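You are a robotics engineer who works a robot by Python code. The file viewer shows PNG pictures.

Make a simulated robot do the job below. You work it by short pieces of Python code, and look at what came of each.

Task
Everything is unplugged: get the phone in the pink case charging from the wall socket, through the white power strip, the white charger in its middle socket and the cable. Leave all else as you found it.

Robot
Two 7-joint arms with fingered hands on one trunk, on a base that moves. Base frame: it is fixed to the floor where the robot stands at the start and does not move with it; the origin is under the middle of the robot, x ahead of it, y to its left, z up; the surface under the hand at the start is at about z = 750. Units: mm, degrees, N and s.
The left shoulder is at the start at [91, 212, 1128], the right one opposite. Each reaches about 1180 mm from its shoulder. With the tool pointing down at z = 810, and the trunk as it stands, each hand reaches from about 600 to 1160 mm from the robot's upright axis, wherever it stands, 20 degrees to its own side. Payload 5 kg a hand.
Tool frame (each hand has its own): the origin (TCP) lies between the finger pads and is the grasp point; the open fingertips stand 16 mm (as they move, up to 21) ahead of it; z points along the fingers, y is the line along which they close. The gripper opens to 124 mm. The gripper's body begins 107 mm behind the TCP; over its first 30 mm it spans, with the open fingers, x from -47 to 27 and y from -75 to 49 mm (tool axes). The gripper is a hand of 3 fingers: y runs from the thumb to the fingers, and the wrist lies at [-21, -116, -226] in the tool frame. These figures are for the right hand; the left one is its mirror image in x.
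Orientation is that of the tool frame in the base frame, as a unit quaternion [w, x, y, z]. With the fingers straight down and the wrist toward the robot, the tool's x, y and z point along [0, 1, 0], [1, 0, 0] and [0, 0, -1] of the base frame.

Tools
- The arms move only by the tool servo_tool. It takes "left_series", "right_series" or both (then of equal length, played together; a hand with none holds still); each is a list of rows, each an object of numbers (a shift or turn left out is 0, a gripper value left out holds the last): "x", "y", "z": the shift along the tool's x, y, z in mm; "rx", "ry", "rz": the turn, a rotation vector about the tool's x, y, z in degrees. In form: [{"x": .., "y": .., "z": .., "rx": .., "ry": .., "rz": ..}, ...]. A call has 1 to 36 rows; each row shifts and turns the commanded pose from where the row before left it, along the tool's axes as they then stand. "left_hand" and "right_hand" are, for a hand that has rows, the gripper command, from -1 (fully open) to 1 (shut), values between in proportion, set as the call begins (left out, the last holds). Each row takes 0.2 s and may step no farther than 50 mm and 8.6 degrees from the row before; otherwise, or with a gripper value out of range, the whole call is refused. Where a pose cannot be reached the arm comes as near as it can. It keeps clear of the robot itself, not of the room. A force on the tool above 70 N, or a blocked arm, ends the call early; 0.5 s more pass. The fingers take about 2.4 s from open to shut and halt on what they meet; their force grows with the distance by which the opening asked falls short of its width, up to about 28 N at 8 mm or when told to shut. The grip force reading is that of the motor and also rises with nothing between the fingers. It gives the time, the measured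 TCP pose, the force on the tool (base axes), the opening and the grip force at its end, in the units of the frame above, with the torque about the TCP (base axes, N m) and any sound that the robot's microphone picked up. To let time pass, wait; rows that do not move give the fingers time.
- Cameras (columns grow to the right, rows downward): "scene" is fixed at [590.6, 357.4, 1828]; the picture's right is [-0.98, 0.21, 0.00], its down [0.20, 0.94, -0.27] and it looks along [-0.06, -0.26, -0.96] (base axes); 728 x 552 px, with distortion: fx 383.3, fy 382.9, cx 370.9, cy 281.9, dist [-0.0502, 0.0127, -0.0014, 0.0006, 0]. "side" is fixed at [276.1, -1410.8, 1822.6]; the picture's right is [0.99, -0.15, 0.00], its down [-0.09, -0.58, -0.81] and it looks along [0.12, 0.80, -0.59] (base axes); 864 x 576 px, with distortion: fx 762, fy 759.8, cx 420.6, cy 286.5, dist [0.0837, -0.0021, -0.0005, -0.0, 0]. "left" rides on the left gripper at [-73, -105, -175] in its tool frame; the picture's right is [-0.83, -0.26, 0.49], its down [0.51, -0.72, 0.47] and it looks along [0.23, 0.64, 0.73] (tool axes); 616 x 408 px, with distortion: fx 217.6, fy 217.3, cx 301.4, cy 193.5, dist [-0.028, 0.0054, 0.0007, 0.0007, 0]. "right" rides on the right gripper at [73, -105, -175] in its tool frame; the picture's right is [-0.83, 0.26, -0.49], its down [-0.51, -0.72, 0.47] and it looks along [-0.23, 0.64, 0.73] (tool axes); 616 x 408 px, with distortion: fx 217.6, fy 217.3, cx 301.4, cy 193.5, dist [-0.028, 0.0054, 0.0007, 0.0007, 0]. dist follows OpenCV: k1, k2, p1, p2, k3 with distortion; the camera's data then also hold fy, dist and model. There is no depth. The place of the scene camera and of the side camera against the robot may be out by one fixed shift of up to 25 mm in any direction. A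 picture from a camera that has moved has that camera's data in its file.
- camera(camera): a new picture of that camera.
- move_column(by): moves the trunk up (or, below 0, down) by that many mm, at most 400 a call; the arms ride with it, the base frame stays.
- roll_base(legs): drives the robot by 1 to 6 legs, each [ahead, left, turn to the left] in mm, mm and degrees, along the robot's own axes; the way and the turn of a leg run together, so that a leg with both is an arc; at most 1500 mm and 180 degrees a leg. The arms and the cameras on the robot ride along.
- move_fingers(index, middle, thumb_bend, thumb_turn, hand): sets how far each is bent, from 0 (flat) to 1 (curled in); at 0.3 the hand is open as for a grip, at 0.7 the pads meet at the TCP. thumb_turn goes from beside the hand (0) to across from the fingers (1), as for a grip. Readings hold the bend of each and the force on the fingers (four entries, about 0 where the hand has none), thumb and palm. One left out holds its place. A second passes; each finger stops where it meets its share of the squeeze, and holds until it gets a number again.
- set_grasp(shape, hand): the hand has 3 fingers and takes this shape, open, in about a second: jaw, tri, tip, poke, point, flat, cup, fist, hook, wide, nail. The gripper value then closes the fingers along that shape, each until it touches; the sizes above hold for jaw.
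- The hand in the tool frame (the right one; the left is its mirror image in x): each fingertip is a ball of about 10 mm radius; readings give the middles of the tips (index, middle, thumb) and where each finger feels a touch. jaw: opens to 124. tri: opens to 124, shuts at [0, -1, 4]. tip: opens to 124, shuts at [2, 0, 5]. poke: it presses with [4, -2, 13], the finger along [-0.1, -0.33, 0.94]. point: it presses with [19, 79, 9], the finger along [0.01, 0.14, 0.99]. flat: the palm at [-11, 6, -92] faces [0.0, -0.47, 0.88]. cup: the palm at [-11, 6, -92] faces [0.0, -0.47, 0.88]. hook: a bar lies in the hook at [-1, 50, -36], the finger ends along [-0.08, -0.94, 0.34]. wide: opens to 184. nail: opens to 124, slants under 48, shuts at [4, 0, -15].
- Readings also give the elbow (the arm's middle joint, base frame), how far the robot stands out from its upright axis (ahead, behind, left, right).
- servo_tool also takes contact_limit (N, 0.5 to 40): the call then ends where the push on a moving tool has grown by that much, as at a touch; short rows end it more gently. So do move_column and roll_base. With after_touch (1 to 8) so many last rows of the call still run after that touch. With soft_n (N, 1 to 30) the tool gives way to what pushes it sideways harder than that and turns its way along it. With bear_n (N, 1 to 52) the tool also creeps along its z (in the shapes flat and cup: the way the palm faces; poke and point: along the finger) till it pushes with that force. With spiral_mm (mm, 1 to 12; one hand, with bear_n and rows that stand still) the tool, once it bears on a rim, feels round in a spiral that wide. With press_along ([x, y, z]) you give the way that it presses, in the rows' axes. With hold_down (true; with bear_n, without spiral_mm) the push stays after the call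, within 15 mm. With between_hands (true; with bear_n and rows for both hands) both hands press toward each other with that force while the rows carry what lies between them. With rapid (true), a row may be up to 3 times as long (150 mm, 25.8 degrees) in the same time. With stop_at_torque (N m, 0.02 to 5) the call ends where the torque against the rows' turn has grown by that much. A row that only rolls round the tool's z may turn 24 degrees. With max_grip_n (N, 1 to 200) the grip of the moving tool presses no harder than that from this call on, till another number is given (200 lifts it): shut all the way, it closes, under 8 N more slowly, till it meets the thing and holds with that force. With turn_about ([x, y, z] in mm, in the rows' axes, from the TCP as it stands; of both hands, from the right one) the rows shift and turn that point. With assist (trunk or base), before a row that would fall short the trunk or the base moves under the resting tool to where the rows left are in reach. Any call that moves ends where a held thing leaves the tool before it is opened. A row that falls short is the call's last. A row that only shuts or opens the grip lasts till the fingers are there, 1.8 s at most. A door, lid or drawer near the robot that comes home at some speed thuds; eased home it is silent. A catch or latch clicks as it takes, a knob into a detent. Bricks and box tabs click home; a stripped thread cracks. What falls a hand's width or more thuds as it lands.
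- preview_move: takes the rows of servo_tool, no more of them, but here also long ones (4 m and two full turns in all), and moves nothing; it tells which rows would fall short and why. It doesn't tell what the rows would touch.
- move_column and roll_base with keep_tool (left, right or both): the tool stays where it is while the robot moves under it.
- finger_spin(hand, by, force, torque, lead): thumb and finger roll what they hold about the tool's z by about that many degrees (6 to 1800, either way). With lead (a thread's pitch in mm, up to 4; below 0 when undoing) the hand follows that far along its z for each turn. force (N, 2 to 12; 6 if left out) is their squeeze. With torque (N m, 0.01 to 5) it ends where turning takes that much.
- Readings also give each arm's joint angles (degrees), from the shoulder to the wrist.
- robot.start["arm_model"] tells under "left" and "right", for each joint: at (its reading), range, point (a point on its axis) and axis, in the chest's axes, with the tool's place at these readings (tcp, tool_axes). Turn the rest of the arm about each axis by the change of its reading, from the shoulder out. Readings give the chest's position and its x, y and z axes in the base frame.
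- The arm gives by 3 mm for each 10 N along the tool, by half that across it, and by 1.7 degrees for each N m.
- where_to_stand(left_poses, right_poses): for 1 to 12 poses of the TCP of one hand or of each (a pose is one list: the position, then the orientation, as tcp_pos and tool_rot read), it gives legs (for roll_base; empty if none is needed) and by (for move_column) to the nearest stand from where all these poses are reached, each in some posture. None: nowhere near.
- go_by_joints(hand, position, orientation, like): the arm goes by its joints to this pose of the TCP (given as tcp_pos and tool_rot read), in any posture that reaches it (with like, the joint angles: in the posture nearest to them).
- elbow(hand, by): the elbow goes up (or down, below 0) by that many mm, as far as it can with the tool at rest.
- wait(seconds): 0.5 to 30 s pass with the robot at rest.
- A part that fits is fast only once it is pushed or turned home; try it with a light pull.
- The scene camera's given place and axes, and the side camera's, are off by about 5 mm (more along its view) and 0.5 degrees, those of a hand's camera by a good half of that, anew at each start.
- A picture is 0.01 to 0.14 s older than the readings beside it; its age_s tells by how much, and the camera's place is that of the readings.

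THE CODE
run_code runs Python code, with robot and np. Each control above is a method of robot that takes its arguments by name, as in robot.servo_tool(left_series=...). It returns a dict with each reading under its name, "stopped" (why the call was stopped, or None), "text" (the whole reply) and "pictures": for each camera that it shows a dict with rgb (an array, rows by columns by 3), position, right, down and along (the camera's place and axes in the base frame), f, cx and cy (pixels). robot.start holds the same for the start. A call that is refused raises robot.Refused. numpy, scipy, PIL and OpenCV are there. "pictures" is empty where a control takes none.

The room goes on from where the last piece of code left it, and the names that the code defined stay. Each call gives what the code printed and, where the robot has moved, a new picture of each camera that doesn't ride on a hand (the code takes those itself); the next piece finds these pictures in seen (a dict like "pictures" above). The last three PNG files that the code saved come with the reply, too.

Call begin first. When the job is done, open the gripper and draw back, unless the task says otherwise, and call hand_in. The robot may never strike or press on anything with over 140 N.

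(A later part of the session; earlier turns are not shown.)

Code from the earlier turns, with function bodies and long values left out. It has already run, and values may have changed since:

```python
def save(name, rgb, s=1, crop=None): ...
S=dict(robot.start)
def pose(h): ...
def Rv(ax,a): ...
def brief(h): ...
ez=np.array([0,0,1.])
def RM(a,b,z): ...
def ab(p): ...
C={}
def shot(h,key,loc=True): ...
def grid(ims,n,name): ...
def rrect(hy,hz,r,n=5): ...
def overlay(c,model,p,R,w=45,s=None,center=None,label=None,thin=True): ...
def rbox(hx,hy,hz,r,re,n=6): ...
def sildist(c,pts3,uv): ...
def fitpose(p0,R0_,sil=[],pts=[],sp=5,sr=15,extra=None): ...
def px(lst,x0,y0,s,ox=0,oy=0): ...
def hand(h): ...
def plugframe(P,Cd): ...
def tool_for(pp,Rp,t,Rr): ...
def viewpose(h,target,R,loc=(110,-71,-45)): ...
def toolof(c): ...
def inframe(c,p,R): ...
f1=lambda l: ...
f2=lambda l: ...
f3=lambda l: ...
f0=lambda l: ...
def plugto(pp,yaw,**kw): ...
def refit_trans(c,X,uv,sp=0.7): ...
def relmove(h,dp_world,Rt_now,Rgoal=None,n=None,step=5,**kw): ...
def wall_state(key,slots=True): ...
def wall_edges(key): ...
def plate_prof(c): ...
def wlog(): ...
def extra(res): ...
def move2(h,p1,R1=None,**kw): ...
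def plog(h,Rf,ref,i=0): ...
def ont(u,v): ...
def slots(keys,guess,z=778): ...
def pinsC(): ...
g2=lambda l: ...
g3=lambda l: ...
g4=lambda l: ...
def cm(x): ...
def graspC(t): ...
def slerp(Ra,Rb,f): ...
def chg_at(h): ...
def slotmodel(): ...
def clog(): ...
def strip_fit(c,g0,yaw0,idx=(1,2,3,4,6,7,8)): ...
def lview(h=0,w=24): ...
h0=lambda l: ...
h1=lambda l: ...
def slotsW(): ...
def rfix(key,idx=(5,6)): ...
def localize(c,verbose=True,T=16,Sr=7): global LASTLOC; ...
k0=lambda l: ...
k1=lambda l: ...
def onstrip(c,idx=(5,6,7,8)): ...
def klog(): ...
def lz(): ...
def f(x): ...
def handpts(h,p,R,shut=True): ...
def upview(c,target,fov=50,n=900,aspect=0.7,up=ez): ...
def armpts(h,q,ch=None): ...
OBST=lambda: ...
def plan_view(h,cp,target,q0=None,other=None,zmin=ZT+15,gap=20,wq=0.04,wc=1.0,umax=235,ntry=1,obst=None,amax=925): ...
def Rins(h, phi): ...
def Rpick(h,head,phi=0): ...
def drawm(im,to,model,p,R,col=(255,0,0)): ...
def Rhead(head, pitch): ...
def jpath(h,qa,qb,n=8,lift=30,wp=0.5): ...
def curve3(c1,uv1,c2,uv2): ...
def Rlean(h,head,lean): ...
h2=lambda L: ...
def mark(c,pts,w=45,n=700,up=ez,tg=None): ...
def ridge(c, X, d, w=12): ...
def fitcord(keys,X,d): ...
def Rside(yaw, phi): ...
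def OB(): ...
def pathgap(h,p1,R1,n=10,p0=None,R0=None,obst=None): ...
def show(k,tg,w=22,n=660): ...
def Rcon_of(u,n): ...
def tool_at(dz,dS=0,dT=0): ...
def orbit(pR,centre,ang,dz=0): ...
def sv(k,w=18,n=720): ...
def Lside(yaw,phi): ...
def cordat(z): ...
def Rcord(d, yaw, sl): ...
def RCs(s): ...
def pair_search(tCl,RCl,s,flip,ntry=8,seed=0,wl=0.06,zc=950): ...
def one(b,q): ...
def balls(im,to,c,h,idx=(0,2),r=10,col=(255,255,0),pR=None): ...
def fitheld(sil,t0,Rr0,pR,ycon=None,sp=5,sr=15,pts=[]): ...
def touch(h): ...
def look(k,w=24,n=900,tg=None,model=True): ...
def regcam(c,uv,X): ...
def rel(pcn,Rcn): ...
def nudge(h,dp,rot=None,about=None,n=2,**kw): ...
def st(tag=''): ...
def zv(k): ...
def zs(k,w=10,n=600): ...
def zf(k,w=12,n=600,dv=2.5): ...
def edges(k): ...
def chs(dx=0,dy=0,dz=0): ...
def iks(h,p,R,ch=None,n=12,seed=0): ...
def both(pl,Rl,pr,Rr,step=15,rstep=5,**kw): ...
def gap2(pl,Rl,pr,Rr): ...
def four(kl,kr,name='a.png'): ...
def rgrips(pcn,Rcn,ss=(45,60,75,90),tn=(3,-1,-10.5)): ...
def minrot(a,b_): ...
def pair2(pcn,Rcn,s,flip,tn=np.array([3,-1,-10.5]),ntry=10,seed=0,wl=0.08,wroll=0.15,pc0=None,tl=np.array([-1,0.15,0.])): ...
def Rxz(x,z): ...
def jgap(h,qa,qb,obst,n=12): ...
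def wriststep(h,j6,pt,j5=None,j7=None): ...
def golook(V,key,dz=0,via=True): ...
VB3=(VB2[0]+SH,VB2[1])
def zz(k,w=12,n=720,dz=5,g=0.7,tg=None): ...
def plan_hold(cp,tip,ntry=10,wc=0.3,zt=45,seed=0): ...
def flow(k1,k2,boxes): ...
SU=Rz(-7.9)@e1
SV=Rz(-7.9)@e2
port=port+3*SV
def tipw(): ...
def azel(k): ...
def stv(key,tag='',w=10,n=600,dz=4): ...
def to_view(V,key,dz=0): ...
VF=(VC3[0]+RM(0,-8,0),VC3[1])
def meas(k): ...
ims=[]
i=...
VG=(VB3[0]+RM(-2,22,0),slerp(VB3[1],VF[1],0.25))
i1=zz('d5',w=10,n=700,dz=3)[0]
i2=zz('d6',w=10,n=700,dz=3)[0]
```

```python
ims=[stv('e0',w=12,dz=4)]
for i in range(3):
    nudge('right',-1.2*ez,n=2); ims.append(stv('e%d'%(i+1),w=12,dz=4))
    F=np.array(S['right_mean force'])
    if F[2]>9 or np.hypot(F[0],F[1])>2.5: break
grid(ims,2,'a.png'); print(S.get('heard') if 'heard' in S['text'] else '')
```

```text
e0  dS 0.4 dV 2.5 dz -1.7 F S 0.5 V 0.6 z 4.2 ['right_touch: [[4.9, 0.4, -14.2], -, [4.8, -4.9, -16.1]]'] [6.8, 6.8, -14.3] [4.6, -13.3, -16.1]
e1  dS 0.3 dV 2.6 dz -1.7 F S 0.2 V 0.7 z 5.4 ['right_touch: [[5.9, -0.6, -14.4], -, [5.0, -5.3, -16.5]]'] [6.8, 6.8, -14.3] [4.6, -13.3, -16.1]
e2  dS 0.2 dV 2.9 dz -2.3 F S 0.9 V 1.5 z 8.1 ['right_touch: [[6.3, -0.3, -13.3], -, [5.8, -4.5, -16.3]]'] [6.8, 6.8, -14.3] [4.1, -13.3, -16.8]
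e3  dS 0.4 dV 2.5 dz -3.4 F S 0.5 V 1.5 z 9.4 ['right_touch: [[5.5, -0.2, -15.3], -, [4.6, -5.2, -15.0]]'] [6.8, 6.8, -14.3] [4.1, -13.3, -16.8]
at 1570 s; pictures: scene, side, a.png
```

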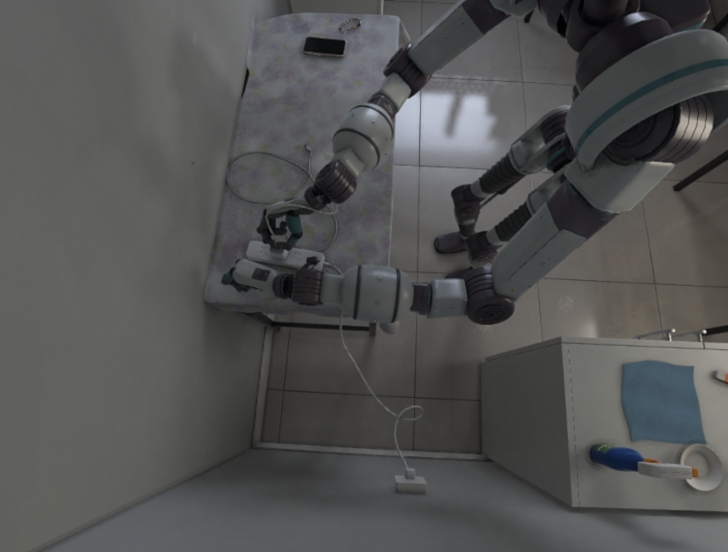

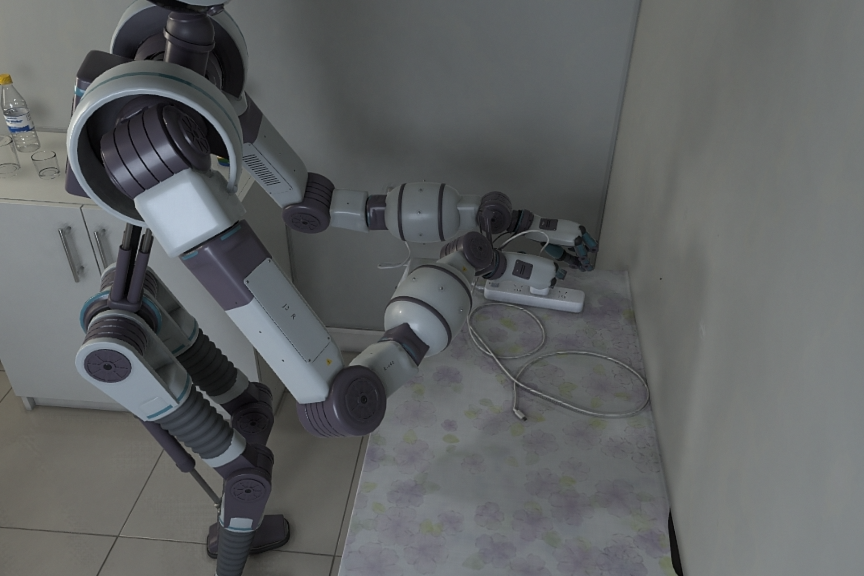

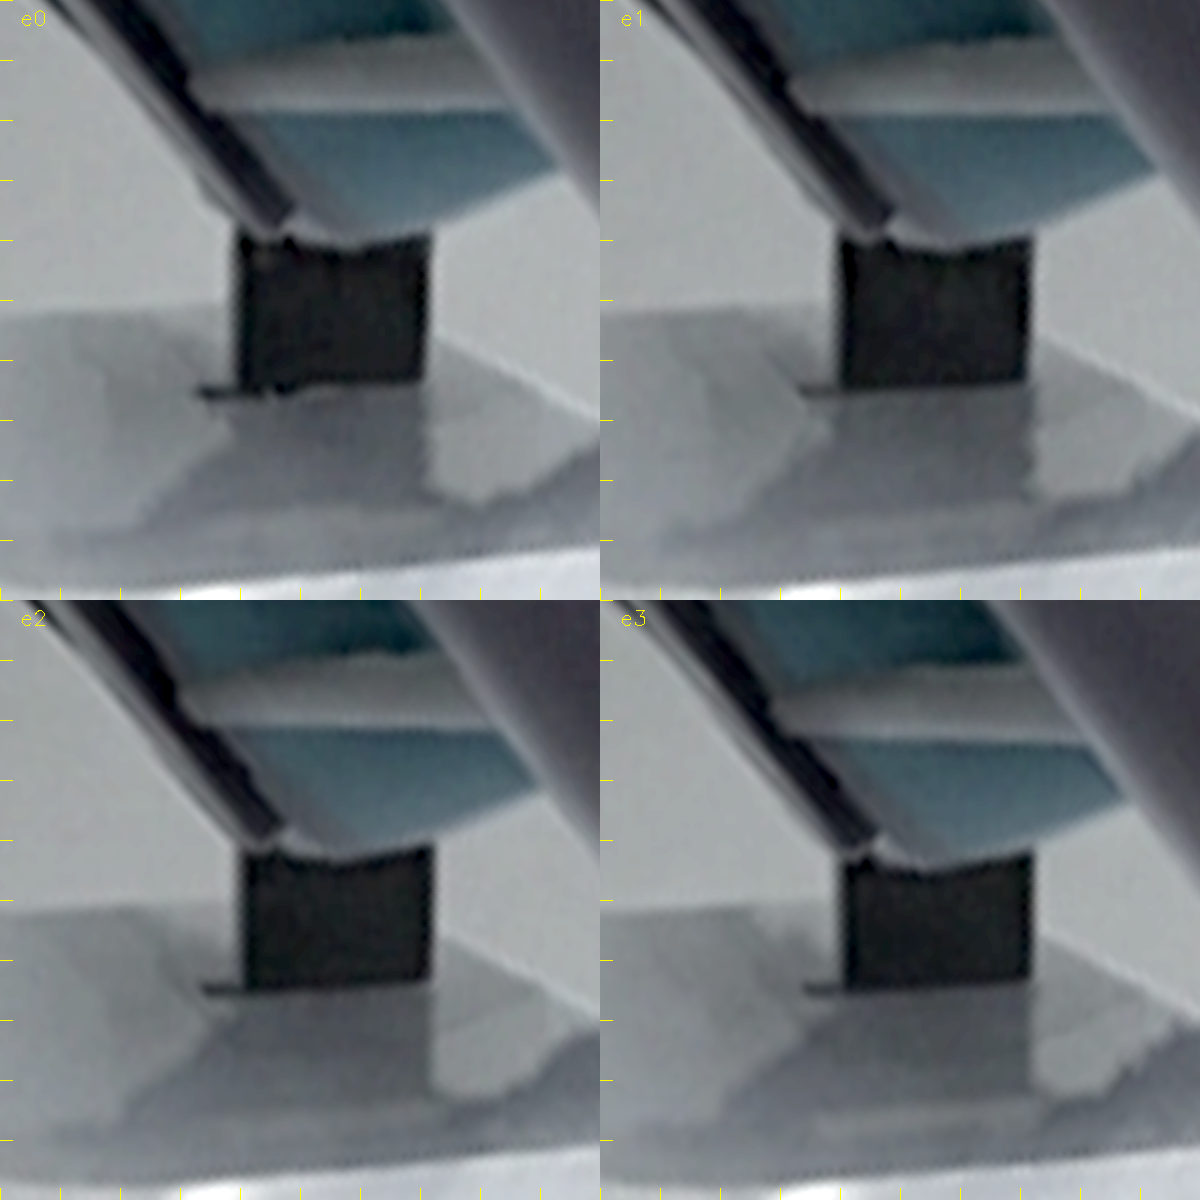

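```python
nudge('right',3.8*ez,n=4); ims=[stv('f0',w=12,dz=4)]
for i in range(5):
    nudge('right',0.6*SV,n=2); ims.append(stv('f%d'%(i+1),w=12,dz=4))
    F=np.array(S['right_mean force'])
    if F[2]<1.0 or abs(F@SV)>1.6: break
grid(ims,3,'a.png')
```

```text
f0  dS 0.6 dV 2.9 dz -1.4 F S -0.1 V 0.2 z 3.0 ['right_touch: [[5.8, 0.1, -14.8], -, [4.8, -4.7, -16.2]]'] [6.8, 6.8, -14.3] [4.2, -12.7, -15.8]
f1  dS 0.6 dV 2.9 dz -1.6 F S 0.3 V 0.1 z 3.1 ['right_touch: [[5.9, 0.1, -13.5], -, [5.1, -5.1, -16.1]]'] [6.8, 6.8, -14.3] [4.2, -12.7, -15.8]
f2  dS 0.9 dV 3.4 dz -3.0 F S 0.6 V -0.0 z 3.2 ['right_touch: [[5.8, 0.6, -15.4], -, [4.8, -4.8, -15.4]]'] [6.8, 6.8, -14.3] [4.2, -12.7, -15.8]
f3  dS -0.1 dV 5.0 dz -1.1 F S 0.3 V -0.6 z 3.0 ['right_touch: [[6.1, -0.3, -13.7], -, [5.3, -4.8, -16.0]]'] [6.8, 6.8, -14.3] [4.2, -12.7, -15.8]
f4  dS -0.4 dV 5.5 dz -1.2 F S 0.0 V -1.0 z 3.3 ['right_touch: [[5.7, 0.3, -15.0], -, [4.8, -4.8, -16.4]]'] [6.8, 6.8, -14.3] [4.2, -12.7, -15.8]
f5  dS 0.9 dV 4.4 dz -2.4 F S -0.2 V -1.2 z 3.7 ['right_touch: [[6.5, -0.2, -14.8], -, [5.5, -5.4, -16.5]]'] [6.8, 6.8, -14.3] [4.2, -12.7, -15.8]
at 1584 s; pictures: scene, side, a.png
```

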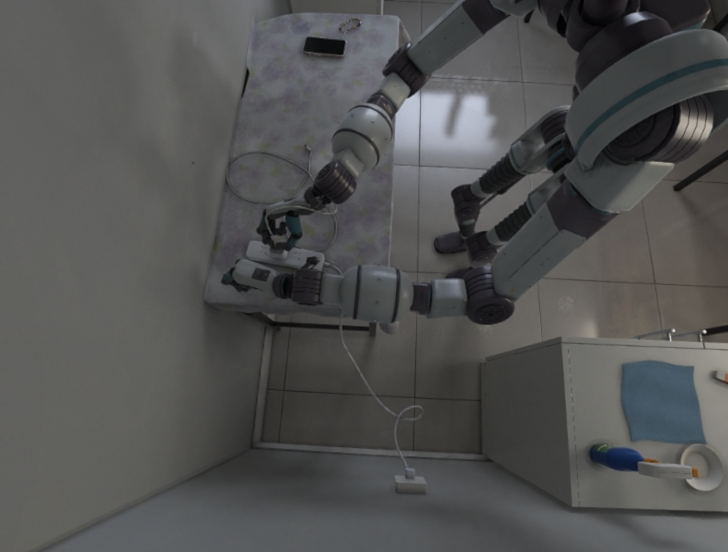

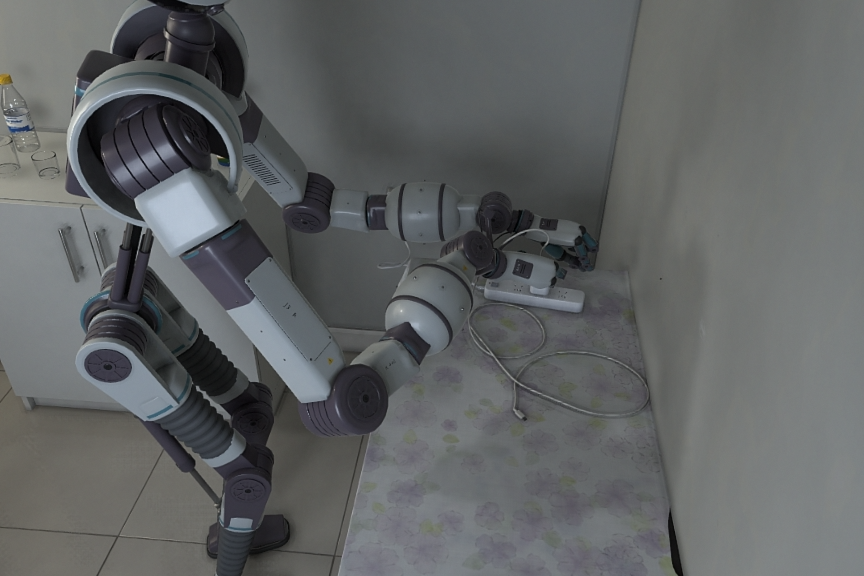

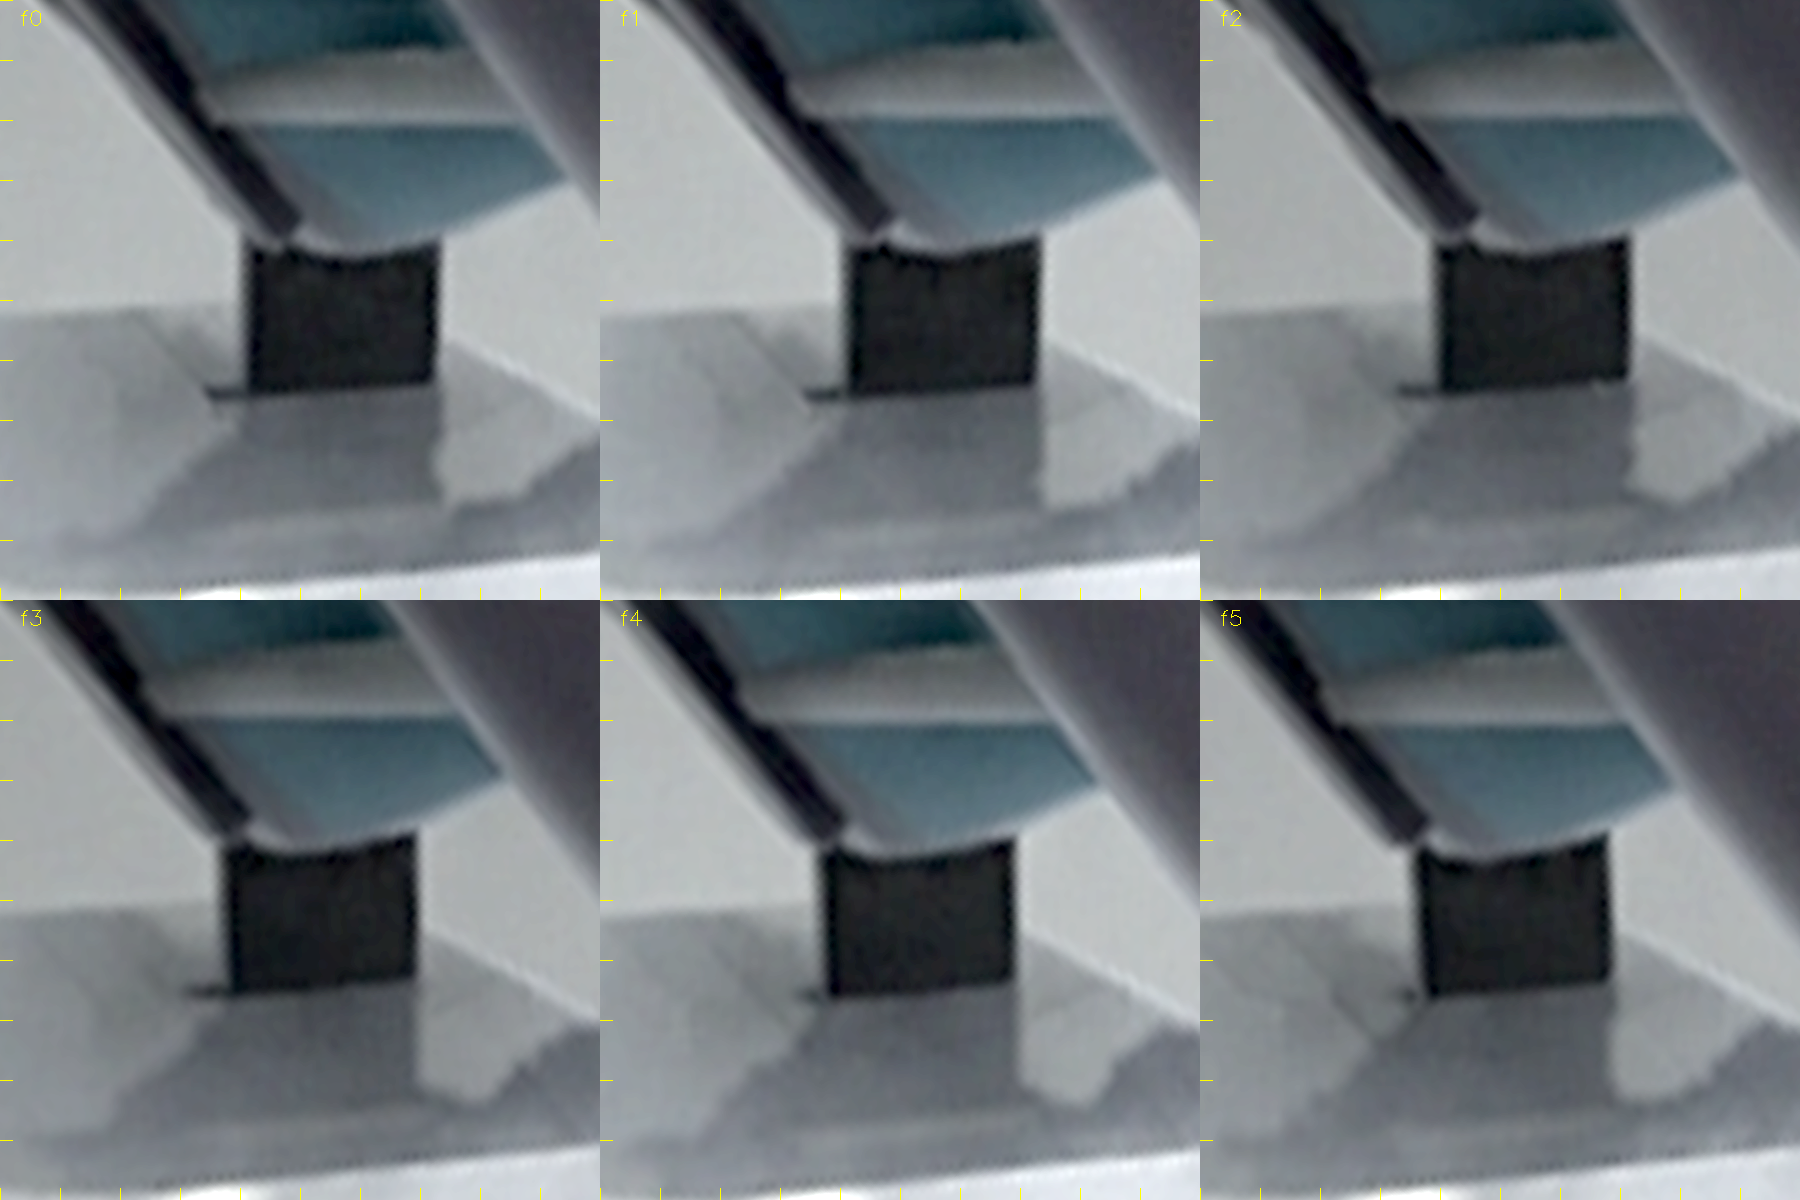

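```python
ims=[]
def grp(): 
    p,R=pose('right'); return p+R@np.array([5.5,-2.6,-15.])
for i in range(6):
    nudge('right',0.15*SV,Rv(SU,1.2),about=grp(),n=2); ims.append(stv('g%d'%i,w=12,dz=4))
    F=np.array(S['right_mean force'])
    if F[2]<1.5 or abs(F@SV)>1.8: break
grid(ims,3,'a.png')
```

```text
g0  dS 0.6 dV 4.7 dz -2.2 F S -0.3 V -0.9 z 3.1 ['right_touch: [[5.7, -0.2, -14.6], -, [5.5, -3.9, -15.9]]'] [6.8, 6.8, -14.3] [4.2, -12.7, -15.8]
g1  dS -0.2 dV 4.6 dz -2.1 F S 0.4 V -1.3 z 3.1 ['right_touch: [[5.5, -0.1, -14.3], -, [4.9, -5.5, -16.7]]'] [6.8, 6.8, -14.3] [4.2, -12.7, -15.8]
g2  dS -0.1 dV 4.9 dz -1.9 F S 0.1 V -1.0 z 3.3 ['right_touch: [[6.1, -0.3, -15.1], -, [5.2, -4.9, -16.3]]'] [6.8, 6.8, -14.3] [4.2, -12.7, -15.8]
g3  dS 1.4 dV 7.0 dz -1.7 F S -0.6 V -0.9 z 3.5 ['right_touch: [[6.1, 0.0, -14.4], -, [4.8, -5.2, -15.9]]'] [6.8, 6.8, -14.3] [4.2, -12.7, -15.8]
g4  dS 0.2 dV 5.6 dz -0.6 F S 0.4 V -1.3 z 4.2 ['right_touch: [[6.3, 0.1, -15.0], -, [6.0, -5.2, -15.7]]'] [6.8, 6.8, -14.3] [4.2, -12.7, -15.8]
g5  dS 0.1 dV 5.6 dz -0.1 F S 0.4 V -0.6 z 4.3 ['right_touch: [[5.6, 0.4, -14.5], -, [6.3, -5.0, -16.1]]'] [6.8, 6.8, -14.3] [4.2, -12.7, -15.8]
at 1597 s; pictures: scene, side, a.png
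```

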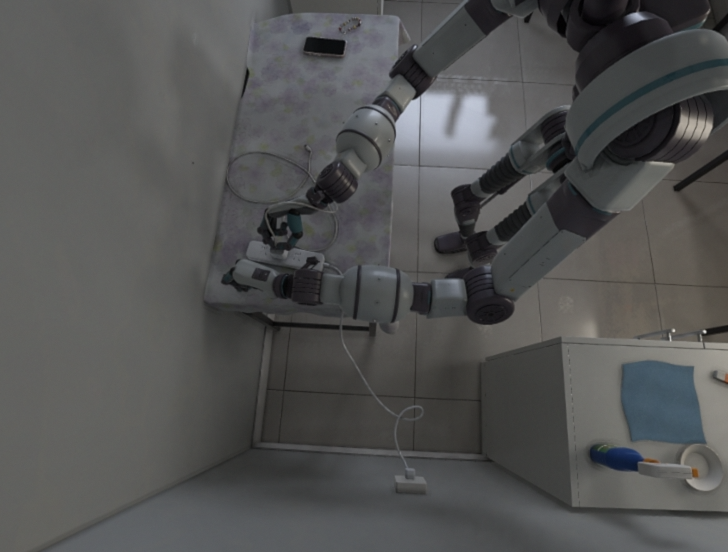

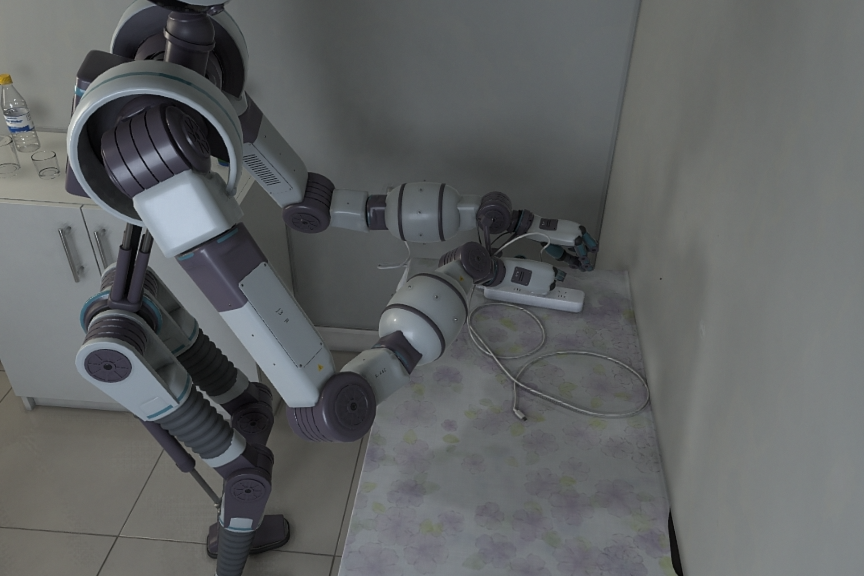

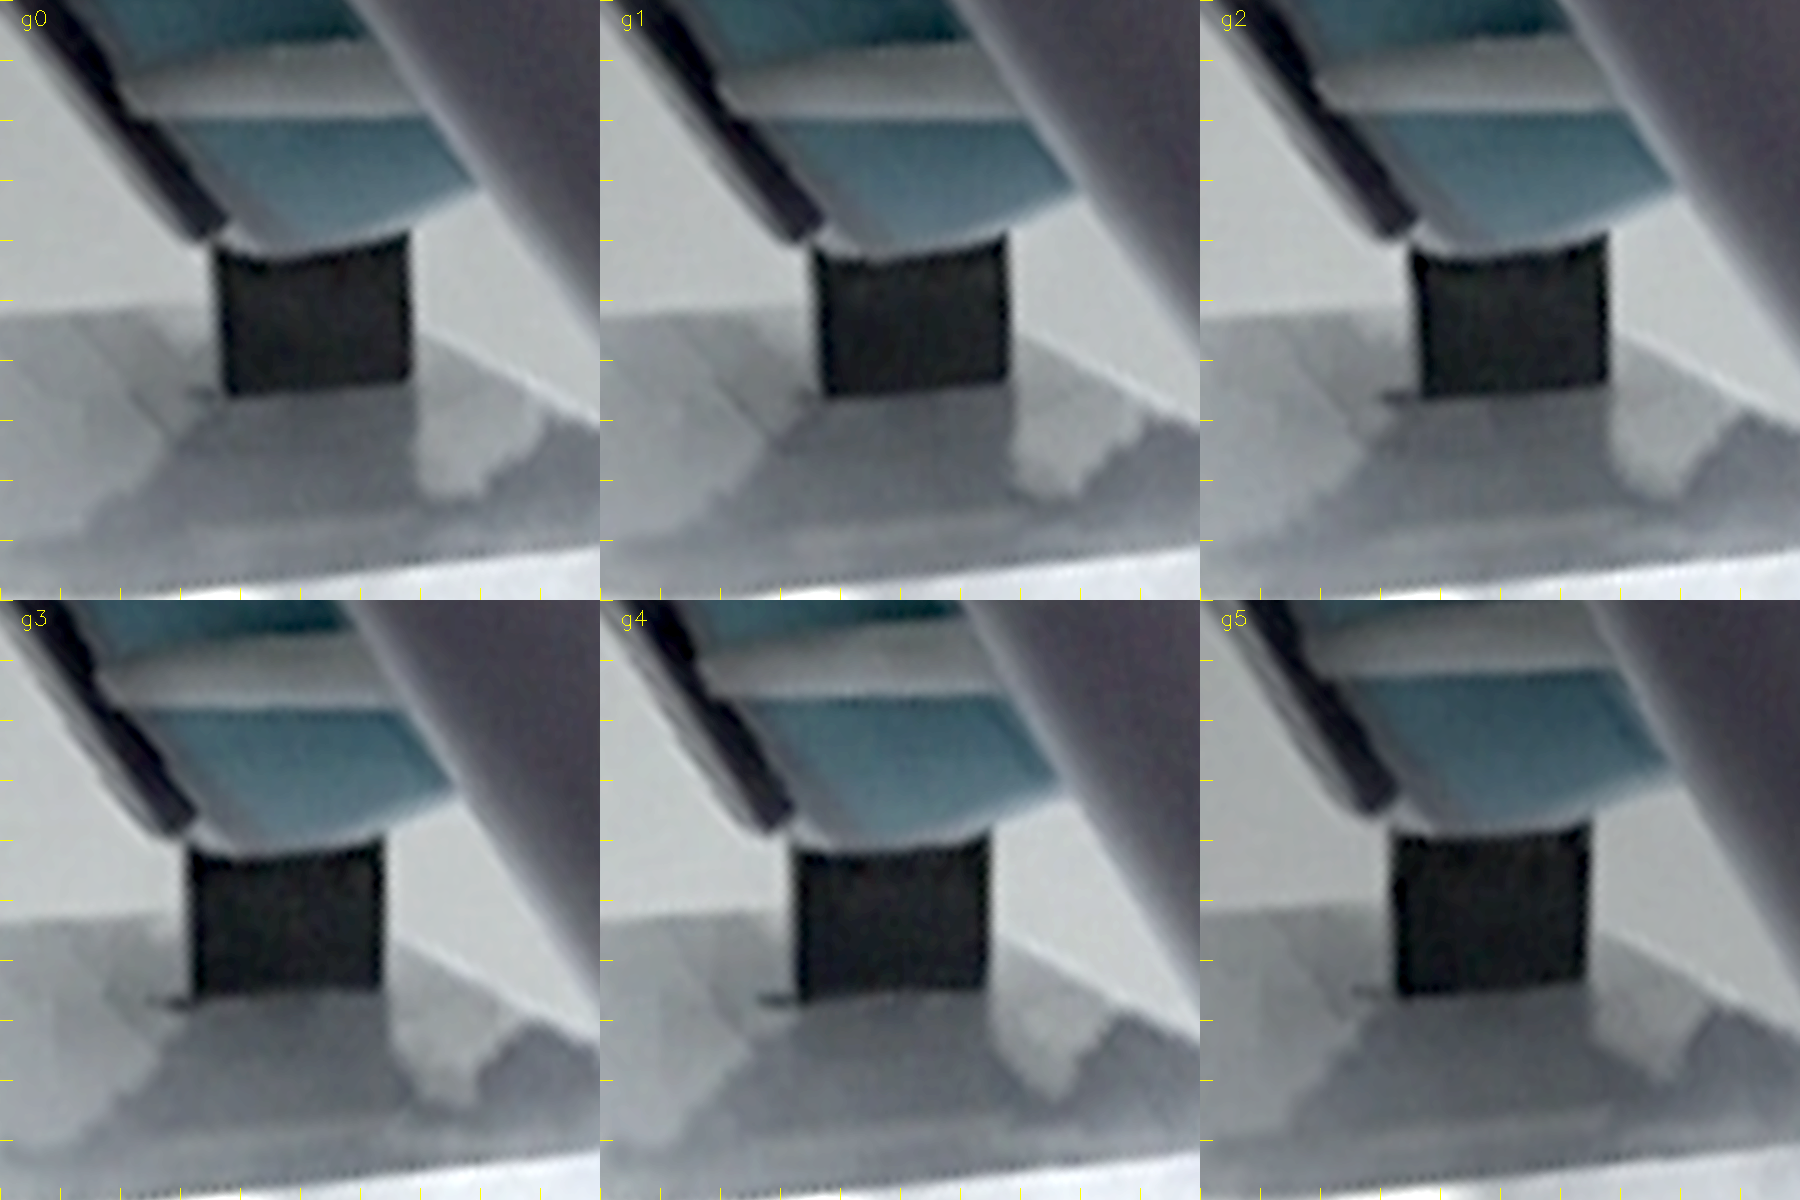

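```python
im=stv('h0',w=12,n=720)
brief('right'); brief('left')
save(im,'a.png'); save(C['h0']['rgb'],'b.png')
shot('right','h0r',loc=False); save(C['h0r']['rgb'],'c.png')
```

```text
h0  dS 0.1 dV 5.6 dz -0.1 F S 0.4 V -1.3 z 4.2 ['right_touch: [[5.8, -0.6, -14.8], -, [6.1, -5.8, -15.8]]'] [6.8, 6.8, -14.3] [4.2, -12.7, -15.8]
right t 1599.5 p [758.7 -64.1 829.7] y [ 0.81 -0.58 -0.08] z [ 0.46  0.72 -0.52] F [0.3, -1.4, 4.3] w 0.2 g 12.6 J [44.1, 19.9, -50.8, 97.9, -11.2, -50.3, 123.0] el [260.5, -496.9, 904.9] stop None
left t 1599.5 p [887.6   1.9 788.9] y [ 0.67 -0.49  0.56] z [ 0.63 -0.04 -0.78] F [-0.8, -0.9, -0.6] w 0.0 g 10.0 J [41.3, 18.5, -21.9, 79.9, 31.7, -21.2, -24.1] el [251.4, 203.0, 900.4] stop None
Traceback (most recent call last):
  File "code367", line 3, in <module>
    save(im,'a.png'); save(C['h0']['rgb'],'b.png')
    ~~~~^^^^^^^^^^^^
  File "code1", line 11, in save
    im = cv2.resize(np.ascontiguousarray(im), None, fx=s, fy=s, interpolation=cv2.INTER_CUBIC)
cv2.error: OpenCV(4.12.0) :-1: error: (-5:Bad argument) in function 'resize'
> Overload resolution failed:
>  - src data type = <U5 is not supported
>  - Expected Ptr<cv::UMat> for argument 'src'
at 1600 s; pictures: scene, side
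```

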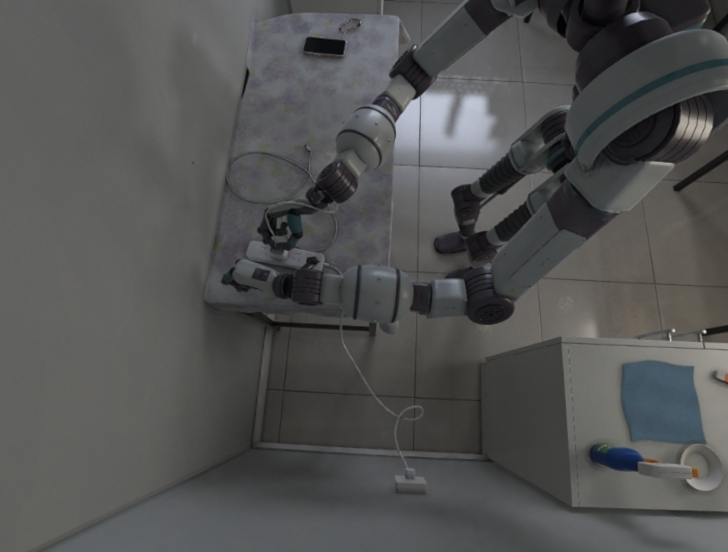

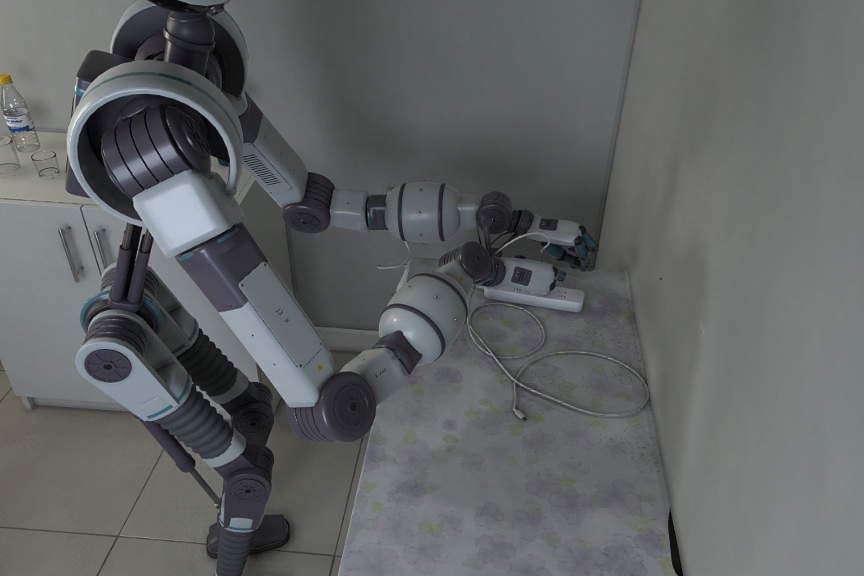

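```python
shot('right','h0r',loc=False)
save('a.png',im); save('b.png',C['h0']['rgb'],2); save('c.png',C['h0r']['rgb'],2)
```

```text
at 1602 s; pictures: a.png, b.png, c.png
```

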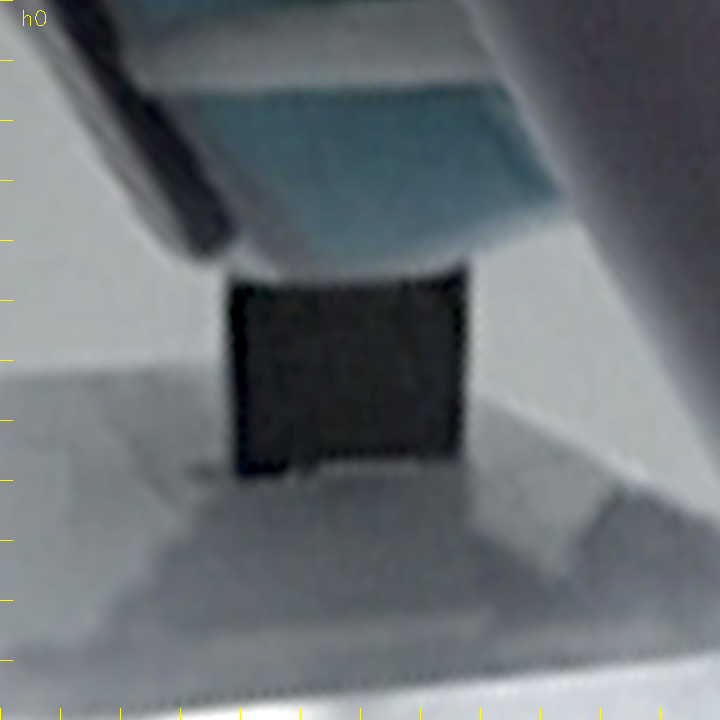

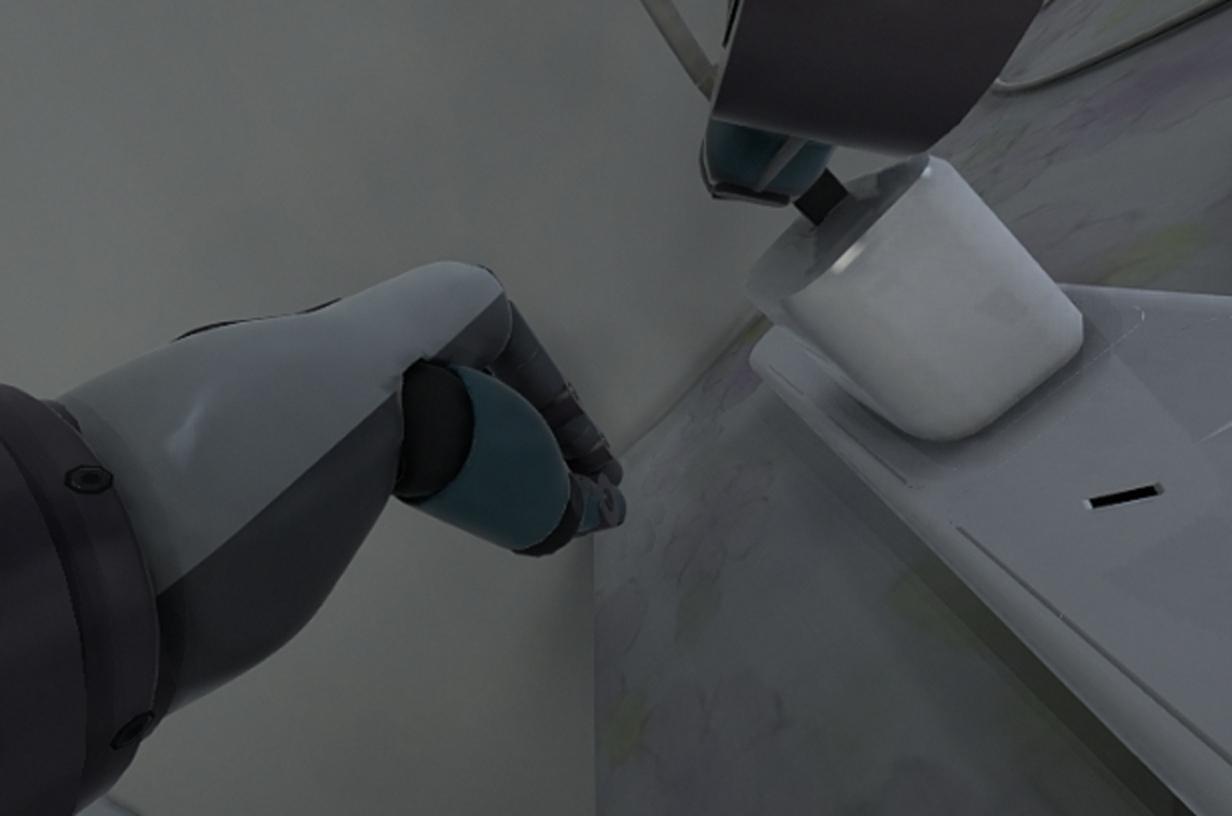

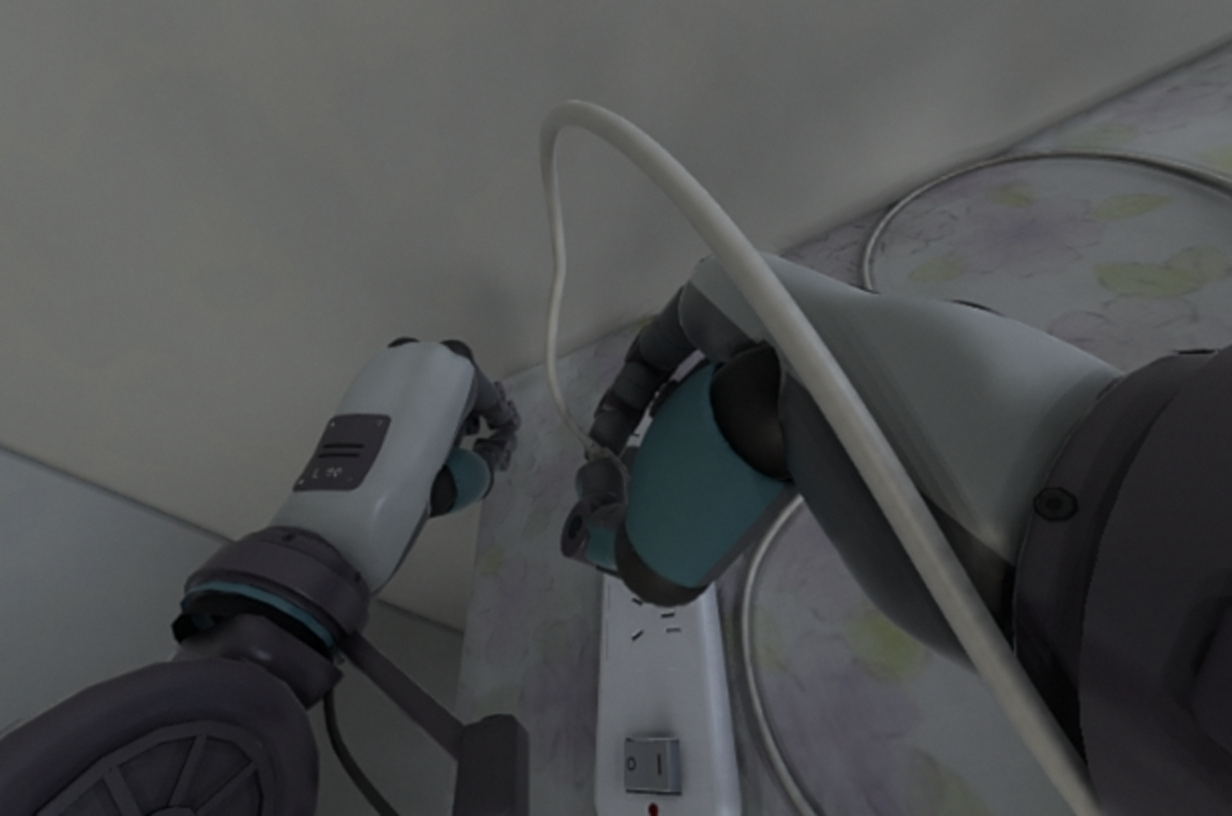

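```python
ims=[]
nudge('right',-2*ez); ims.append(stv('h1','load',w=10,n=480))
for i,a in enumerate([2,2,2]):
    nudge('right',[0,0,0],Rv(ez,a),about=grp(),n=2); ims.append(stv('h%d'%(i+2),'yaw',w=10,n=480)); print('   T',S['right_ft_torque'] if 'right_ft_torque' in S else [k for k in S if 'torque' in k])
    if S['right_mean force'][2]<2.5: break
grid(ims,2,'a.png')
```

```text
h1 load dS 0.4 dV 8.0 dz -0.2 F S -0.3 V -1.5 z 5.9 ['right_touch: [[6.2, 0.4, -14.4], -, [6.1, -4.7, -16.2]]'] [6.8, 6.8, -14.3] [4.4, -14.3, -16.5]
h2 yaw dS -1.1 dV 7.0 dz -2.3 F S 0.8 V -1.1 z 6.1 ['right_touch: [[5.9, -0.7, -15.0], -, [6.2, -5.3, -15.9]]'] [6.8, 6.8, -14.3] [4.7, -13.4, -17.5]
   T []
h3 yaw dS -1.2 dV 7.1 dz -2.3 F S 0.1 V -1.3 z 6.1 ['right_touch: [[5.4, -0.2, -15.3], -, [5.2, -4.6, -15.7]]'] [6.8, 6.8, -14.3] [4.0, -12.7, -17.7]
   T []
h4 yaw dS -2.0 dV 8.1 dz -1.2 F S -0.1 V -1.0 z 6.2 ['right_touch: [[6.4, -0.4, -15.4], -, [5.0, -4.7, -16.1]]'] [6.8, 6.8, -14.3] [3.6, -13.2, -16.2]
   T []
at 1611 s; pictures: scene, side, a.png
```

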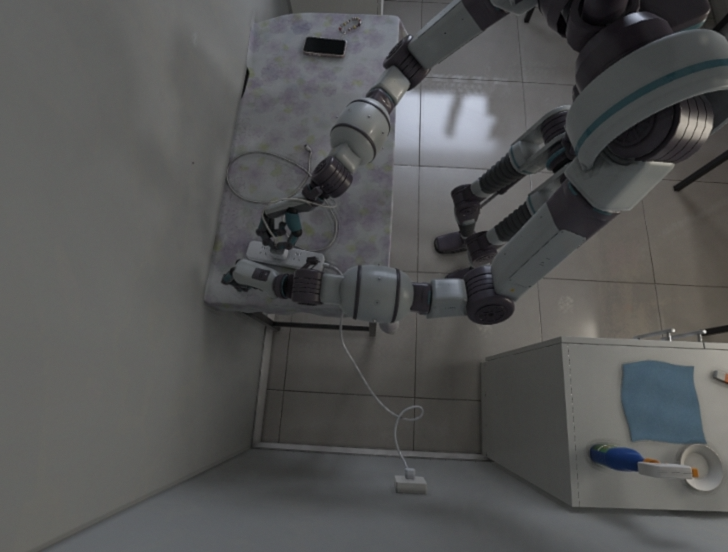

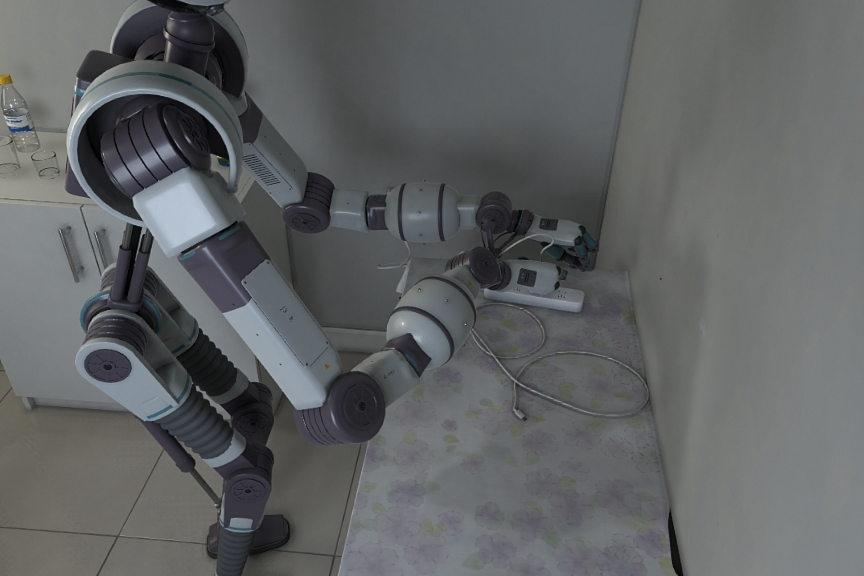

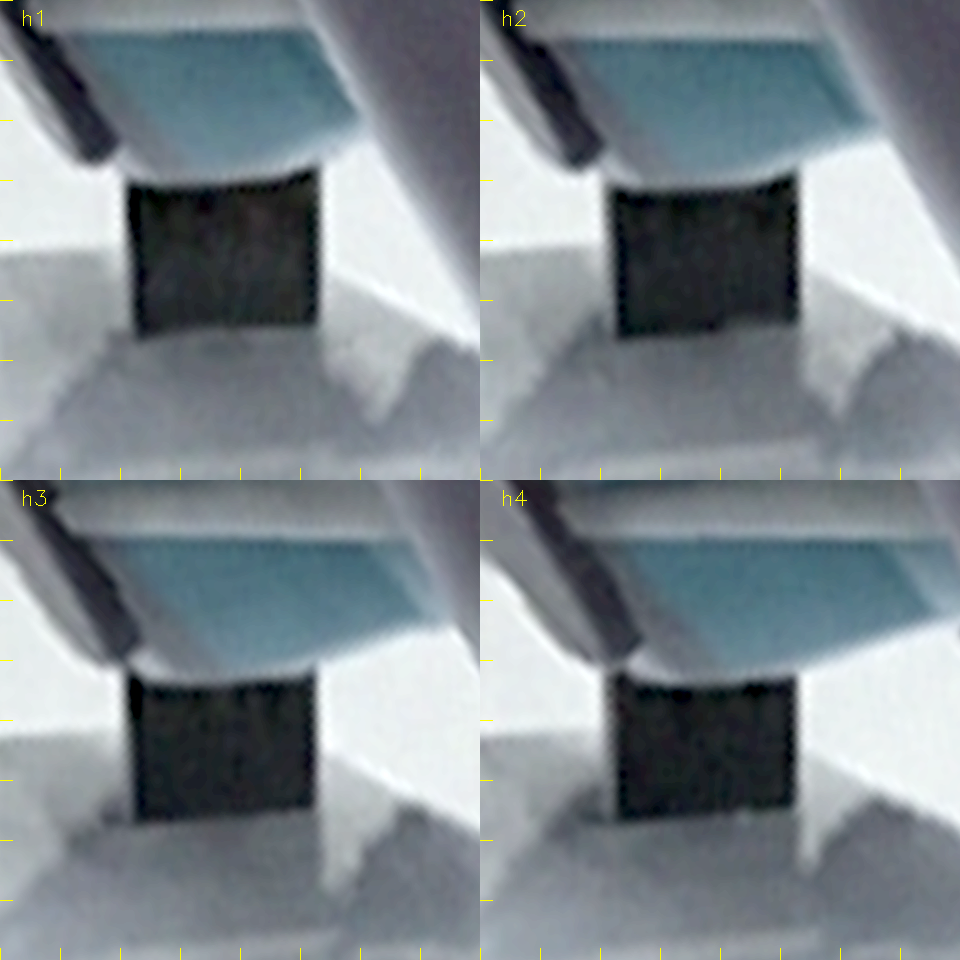

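```python
ims=[]
for i,a in enumerate([-3,-3,-2,-2,-2,-2]):
    nudge('right',[0,0,0],Rv(ez,a),about=grp(),n=2); ims.append(stv('i%d'%(i),'yaw',w=10,n=480))
    if S['right_mean force'][2]<2.5: break
grid(ims,3,'a.png'); print(S['text'])
```

```text
i0 yaw dS -1.6 dV 7.7 dz -1.1 F S -0.4 V -0.5 z 6.0 ['right_touch: [[6.1, 0.0, -15.1], -, [4.6, -5.4, -15.8]]'] [6.8, 6.8, -14.3] [3.3, -12.6, -17.0]
i1 yaw dS 0.2 dV 8.2 dz -1.2 F S -0.6 V -0.4 z 6.2 ['right_touch: [[5.7, -0.1, -15.1], -, [5.0, -4.7, -16.1]]'] [6.8, 6.8, -14.3] [3.3, -12.6, -17.0]
i2 yaw dS 0.4 dV 7.8 dz -0.2 F S -0.2 V -0.7 z 5.3 ['right_touch: [[5.7, 0.9, -14.8], -, [5.0, -5.2, -16.8]]'] [6.8, 6.8, -14.3] [3.3, -12.6, -17.0]
i3 yaw dS 0.8 dV 7.4 dz -0.6 F S 0.3 V -0.3 z 6.0 ['right_touch: [[5.6, 1.1, -15.0], -, [6.7, -4.9, -16.4]]'] [6.8, 6.8, -14.3] [3.3, -12.6, -17.0]
i4 yaw dS 1.8 dV 6.5 dz -1.6 F S 0.1 V -0.6 z 5.9 ['right_touch: [[5.5, 1.3, -14.5], -, [6.4, -5.2, -15.6]]'] [6.8, 6.8, -14.3] [3.3, -12.6, -17.0]
i5 yaw dS 1.6 dV 7.0 dz -1.6 F S -0.1 V -0.1 z 5.2 ['right_touch: [[6.5, 0.1, -15.2], -, [5.8, -4.7, -15.8]]'] [6.8, 6.8, -14.3] [3.3, -12.6, -17.0]
clock: 1623.9
left_tcp_pos: [887.5, 2.0, 789.0]
left_tool_rot: [0.187, 0.816, 0.472, 0.276]
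left_ft_force: [0.1, -0.2, 0.2]
left_mean force: [-0.22, -0.02, -0.09]
left_moment: [0.01, -0.01, -0.02]
left_width: 0.0
left_gripper_force: 9.5
left_shape: tip
left_bend: [0.68, 0.93, 0.7, 1.0]
left_finger forces: [0.0, 0.0, 0.1, 0.1, 0.0, 0.1]
left_fingertips: [[-4.6, 5.0, 5.2], [13.4, -3.8, -56.8], [0.7, -11.2, 3.6]]
left_joint angles: [41.3, 18.5, -21.9, 79.8, 31.7, -21.1, -24.2]
left_elbow: [252.5, 202.9, 903.3]
right_tcp_pos: [760.6, -63.4, 828.2]
right_tool_rot: [-0.224, 0.809, 0.328, 0.433]
right_ft_force: [0.1, 0.4, 5.2]
right_mean force: [-0.07, -0.04, 5.16]
right_moment: [-0.06, 0.06, 0.04]
right_width: 0.2
right_gripper_force: 12.6
right_shape: nail
right_bend: [0.76, 1.0, 0.51, 1.0]
right_finger forces: [13.4, 0.0, 0.0, 0.0, 13.3, 0.1]
right_fingertips: [[6.8, 6.8, -14.3], [-12.3, -3.0, -70.5], [3.3, -12.6, -17.0]]
right_touch: [[6.5, 0.1, -15.2], -, [5.8, -4.7, -15.8]]
right_joint angles: [41.6, 15.6, -48.8, 97.5, -19.5, -56.5, 127.4]
right_elbow: [247.2, -461.6, 894.0]
trunk travel left (down, up): [-501.0, 62.0]
robot x, y, heading: [-0.4, -147.0, -0.1]
stands out: [919.0, 260.0, 437.0, 402.0]
chest position: [28.9, -148.0, 1321.1]
chest axes: [[0.9439, -0.0001, -0.3304], [0.0001, 1.0, 0.0], [0.3304, 0.0, 0.9439]]
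at 1624 s; pictures: scene, side, a.png
```

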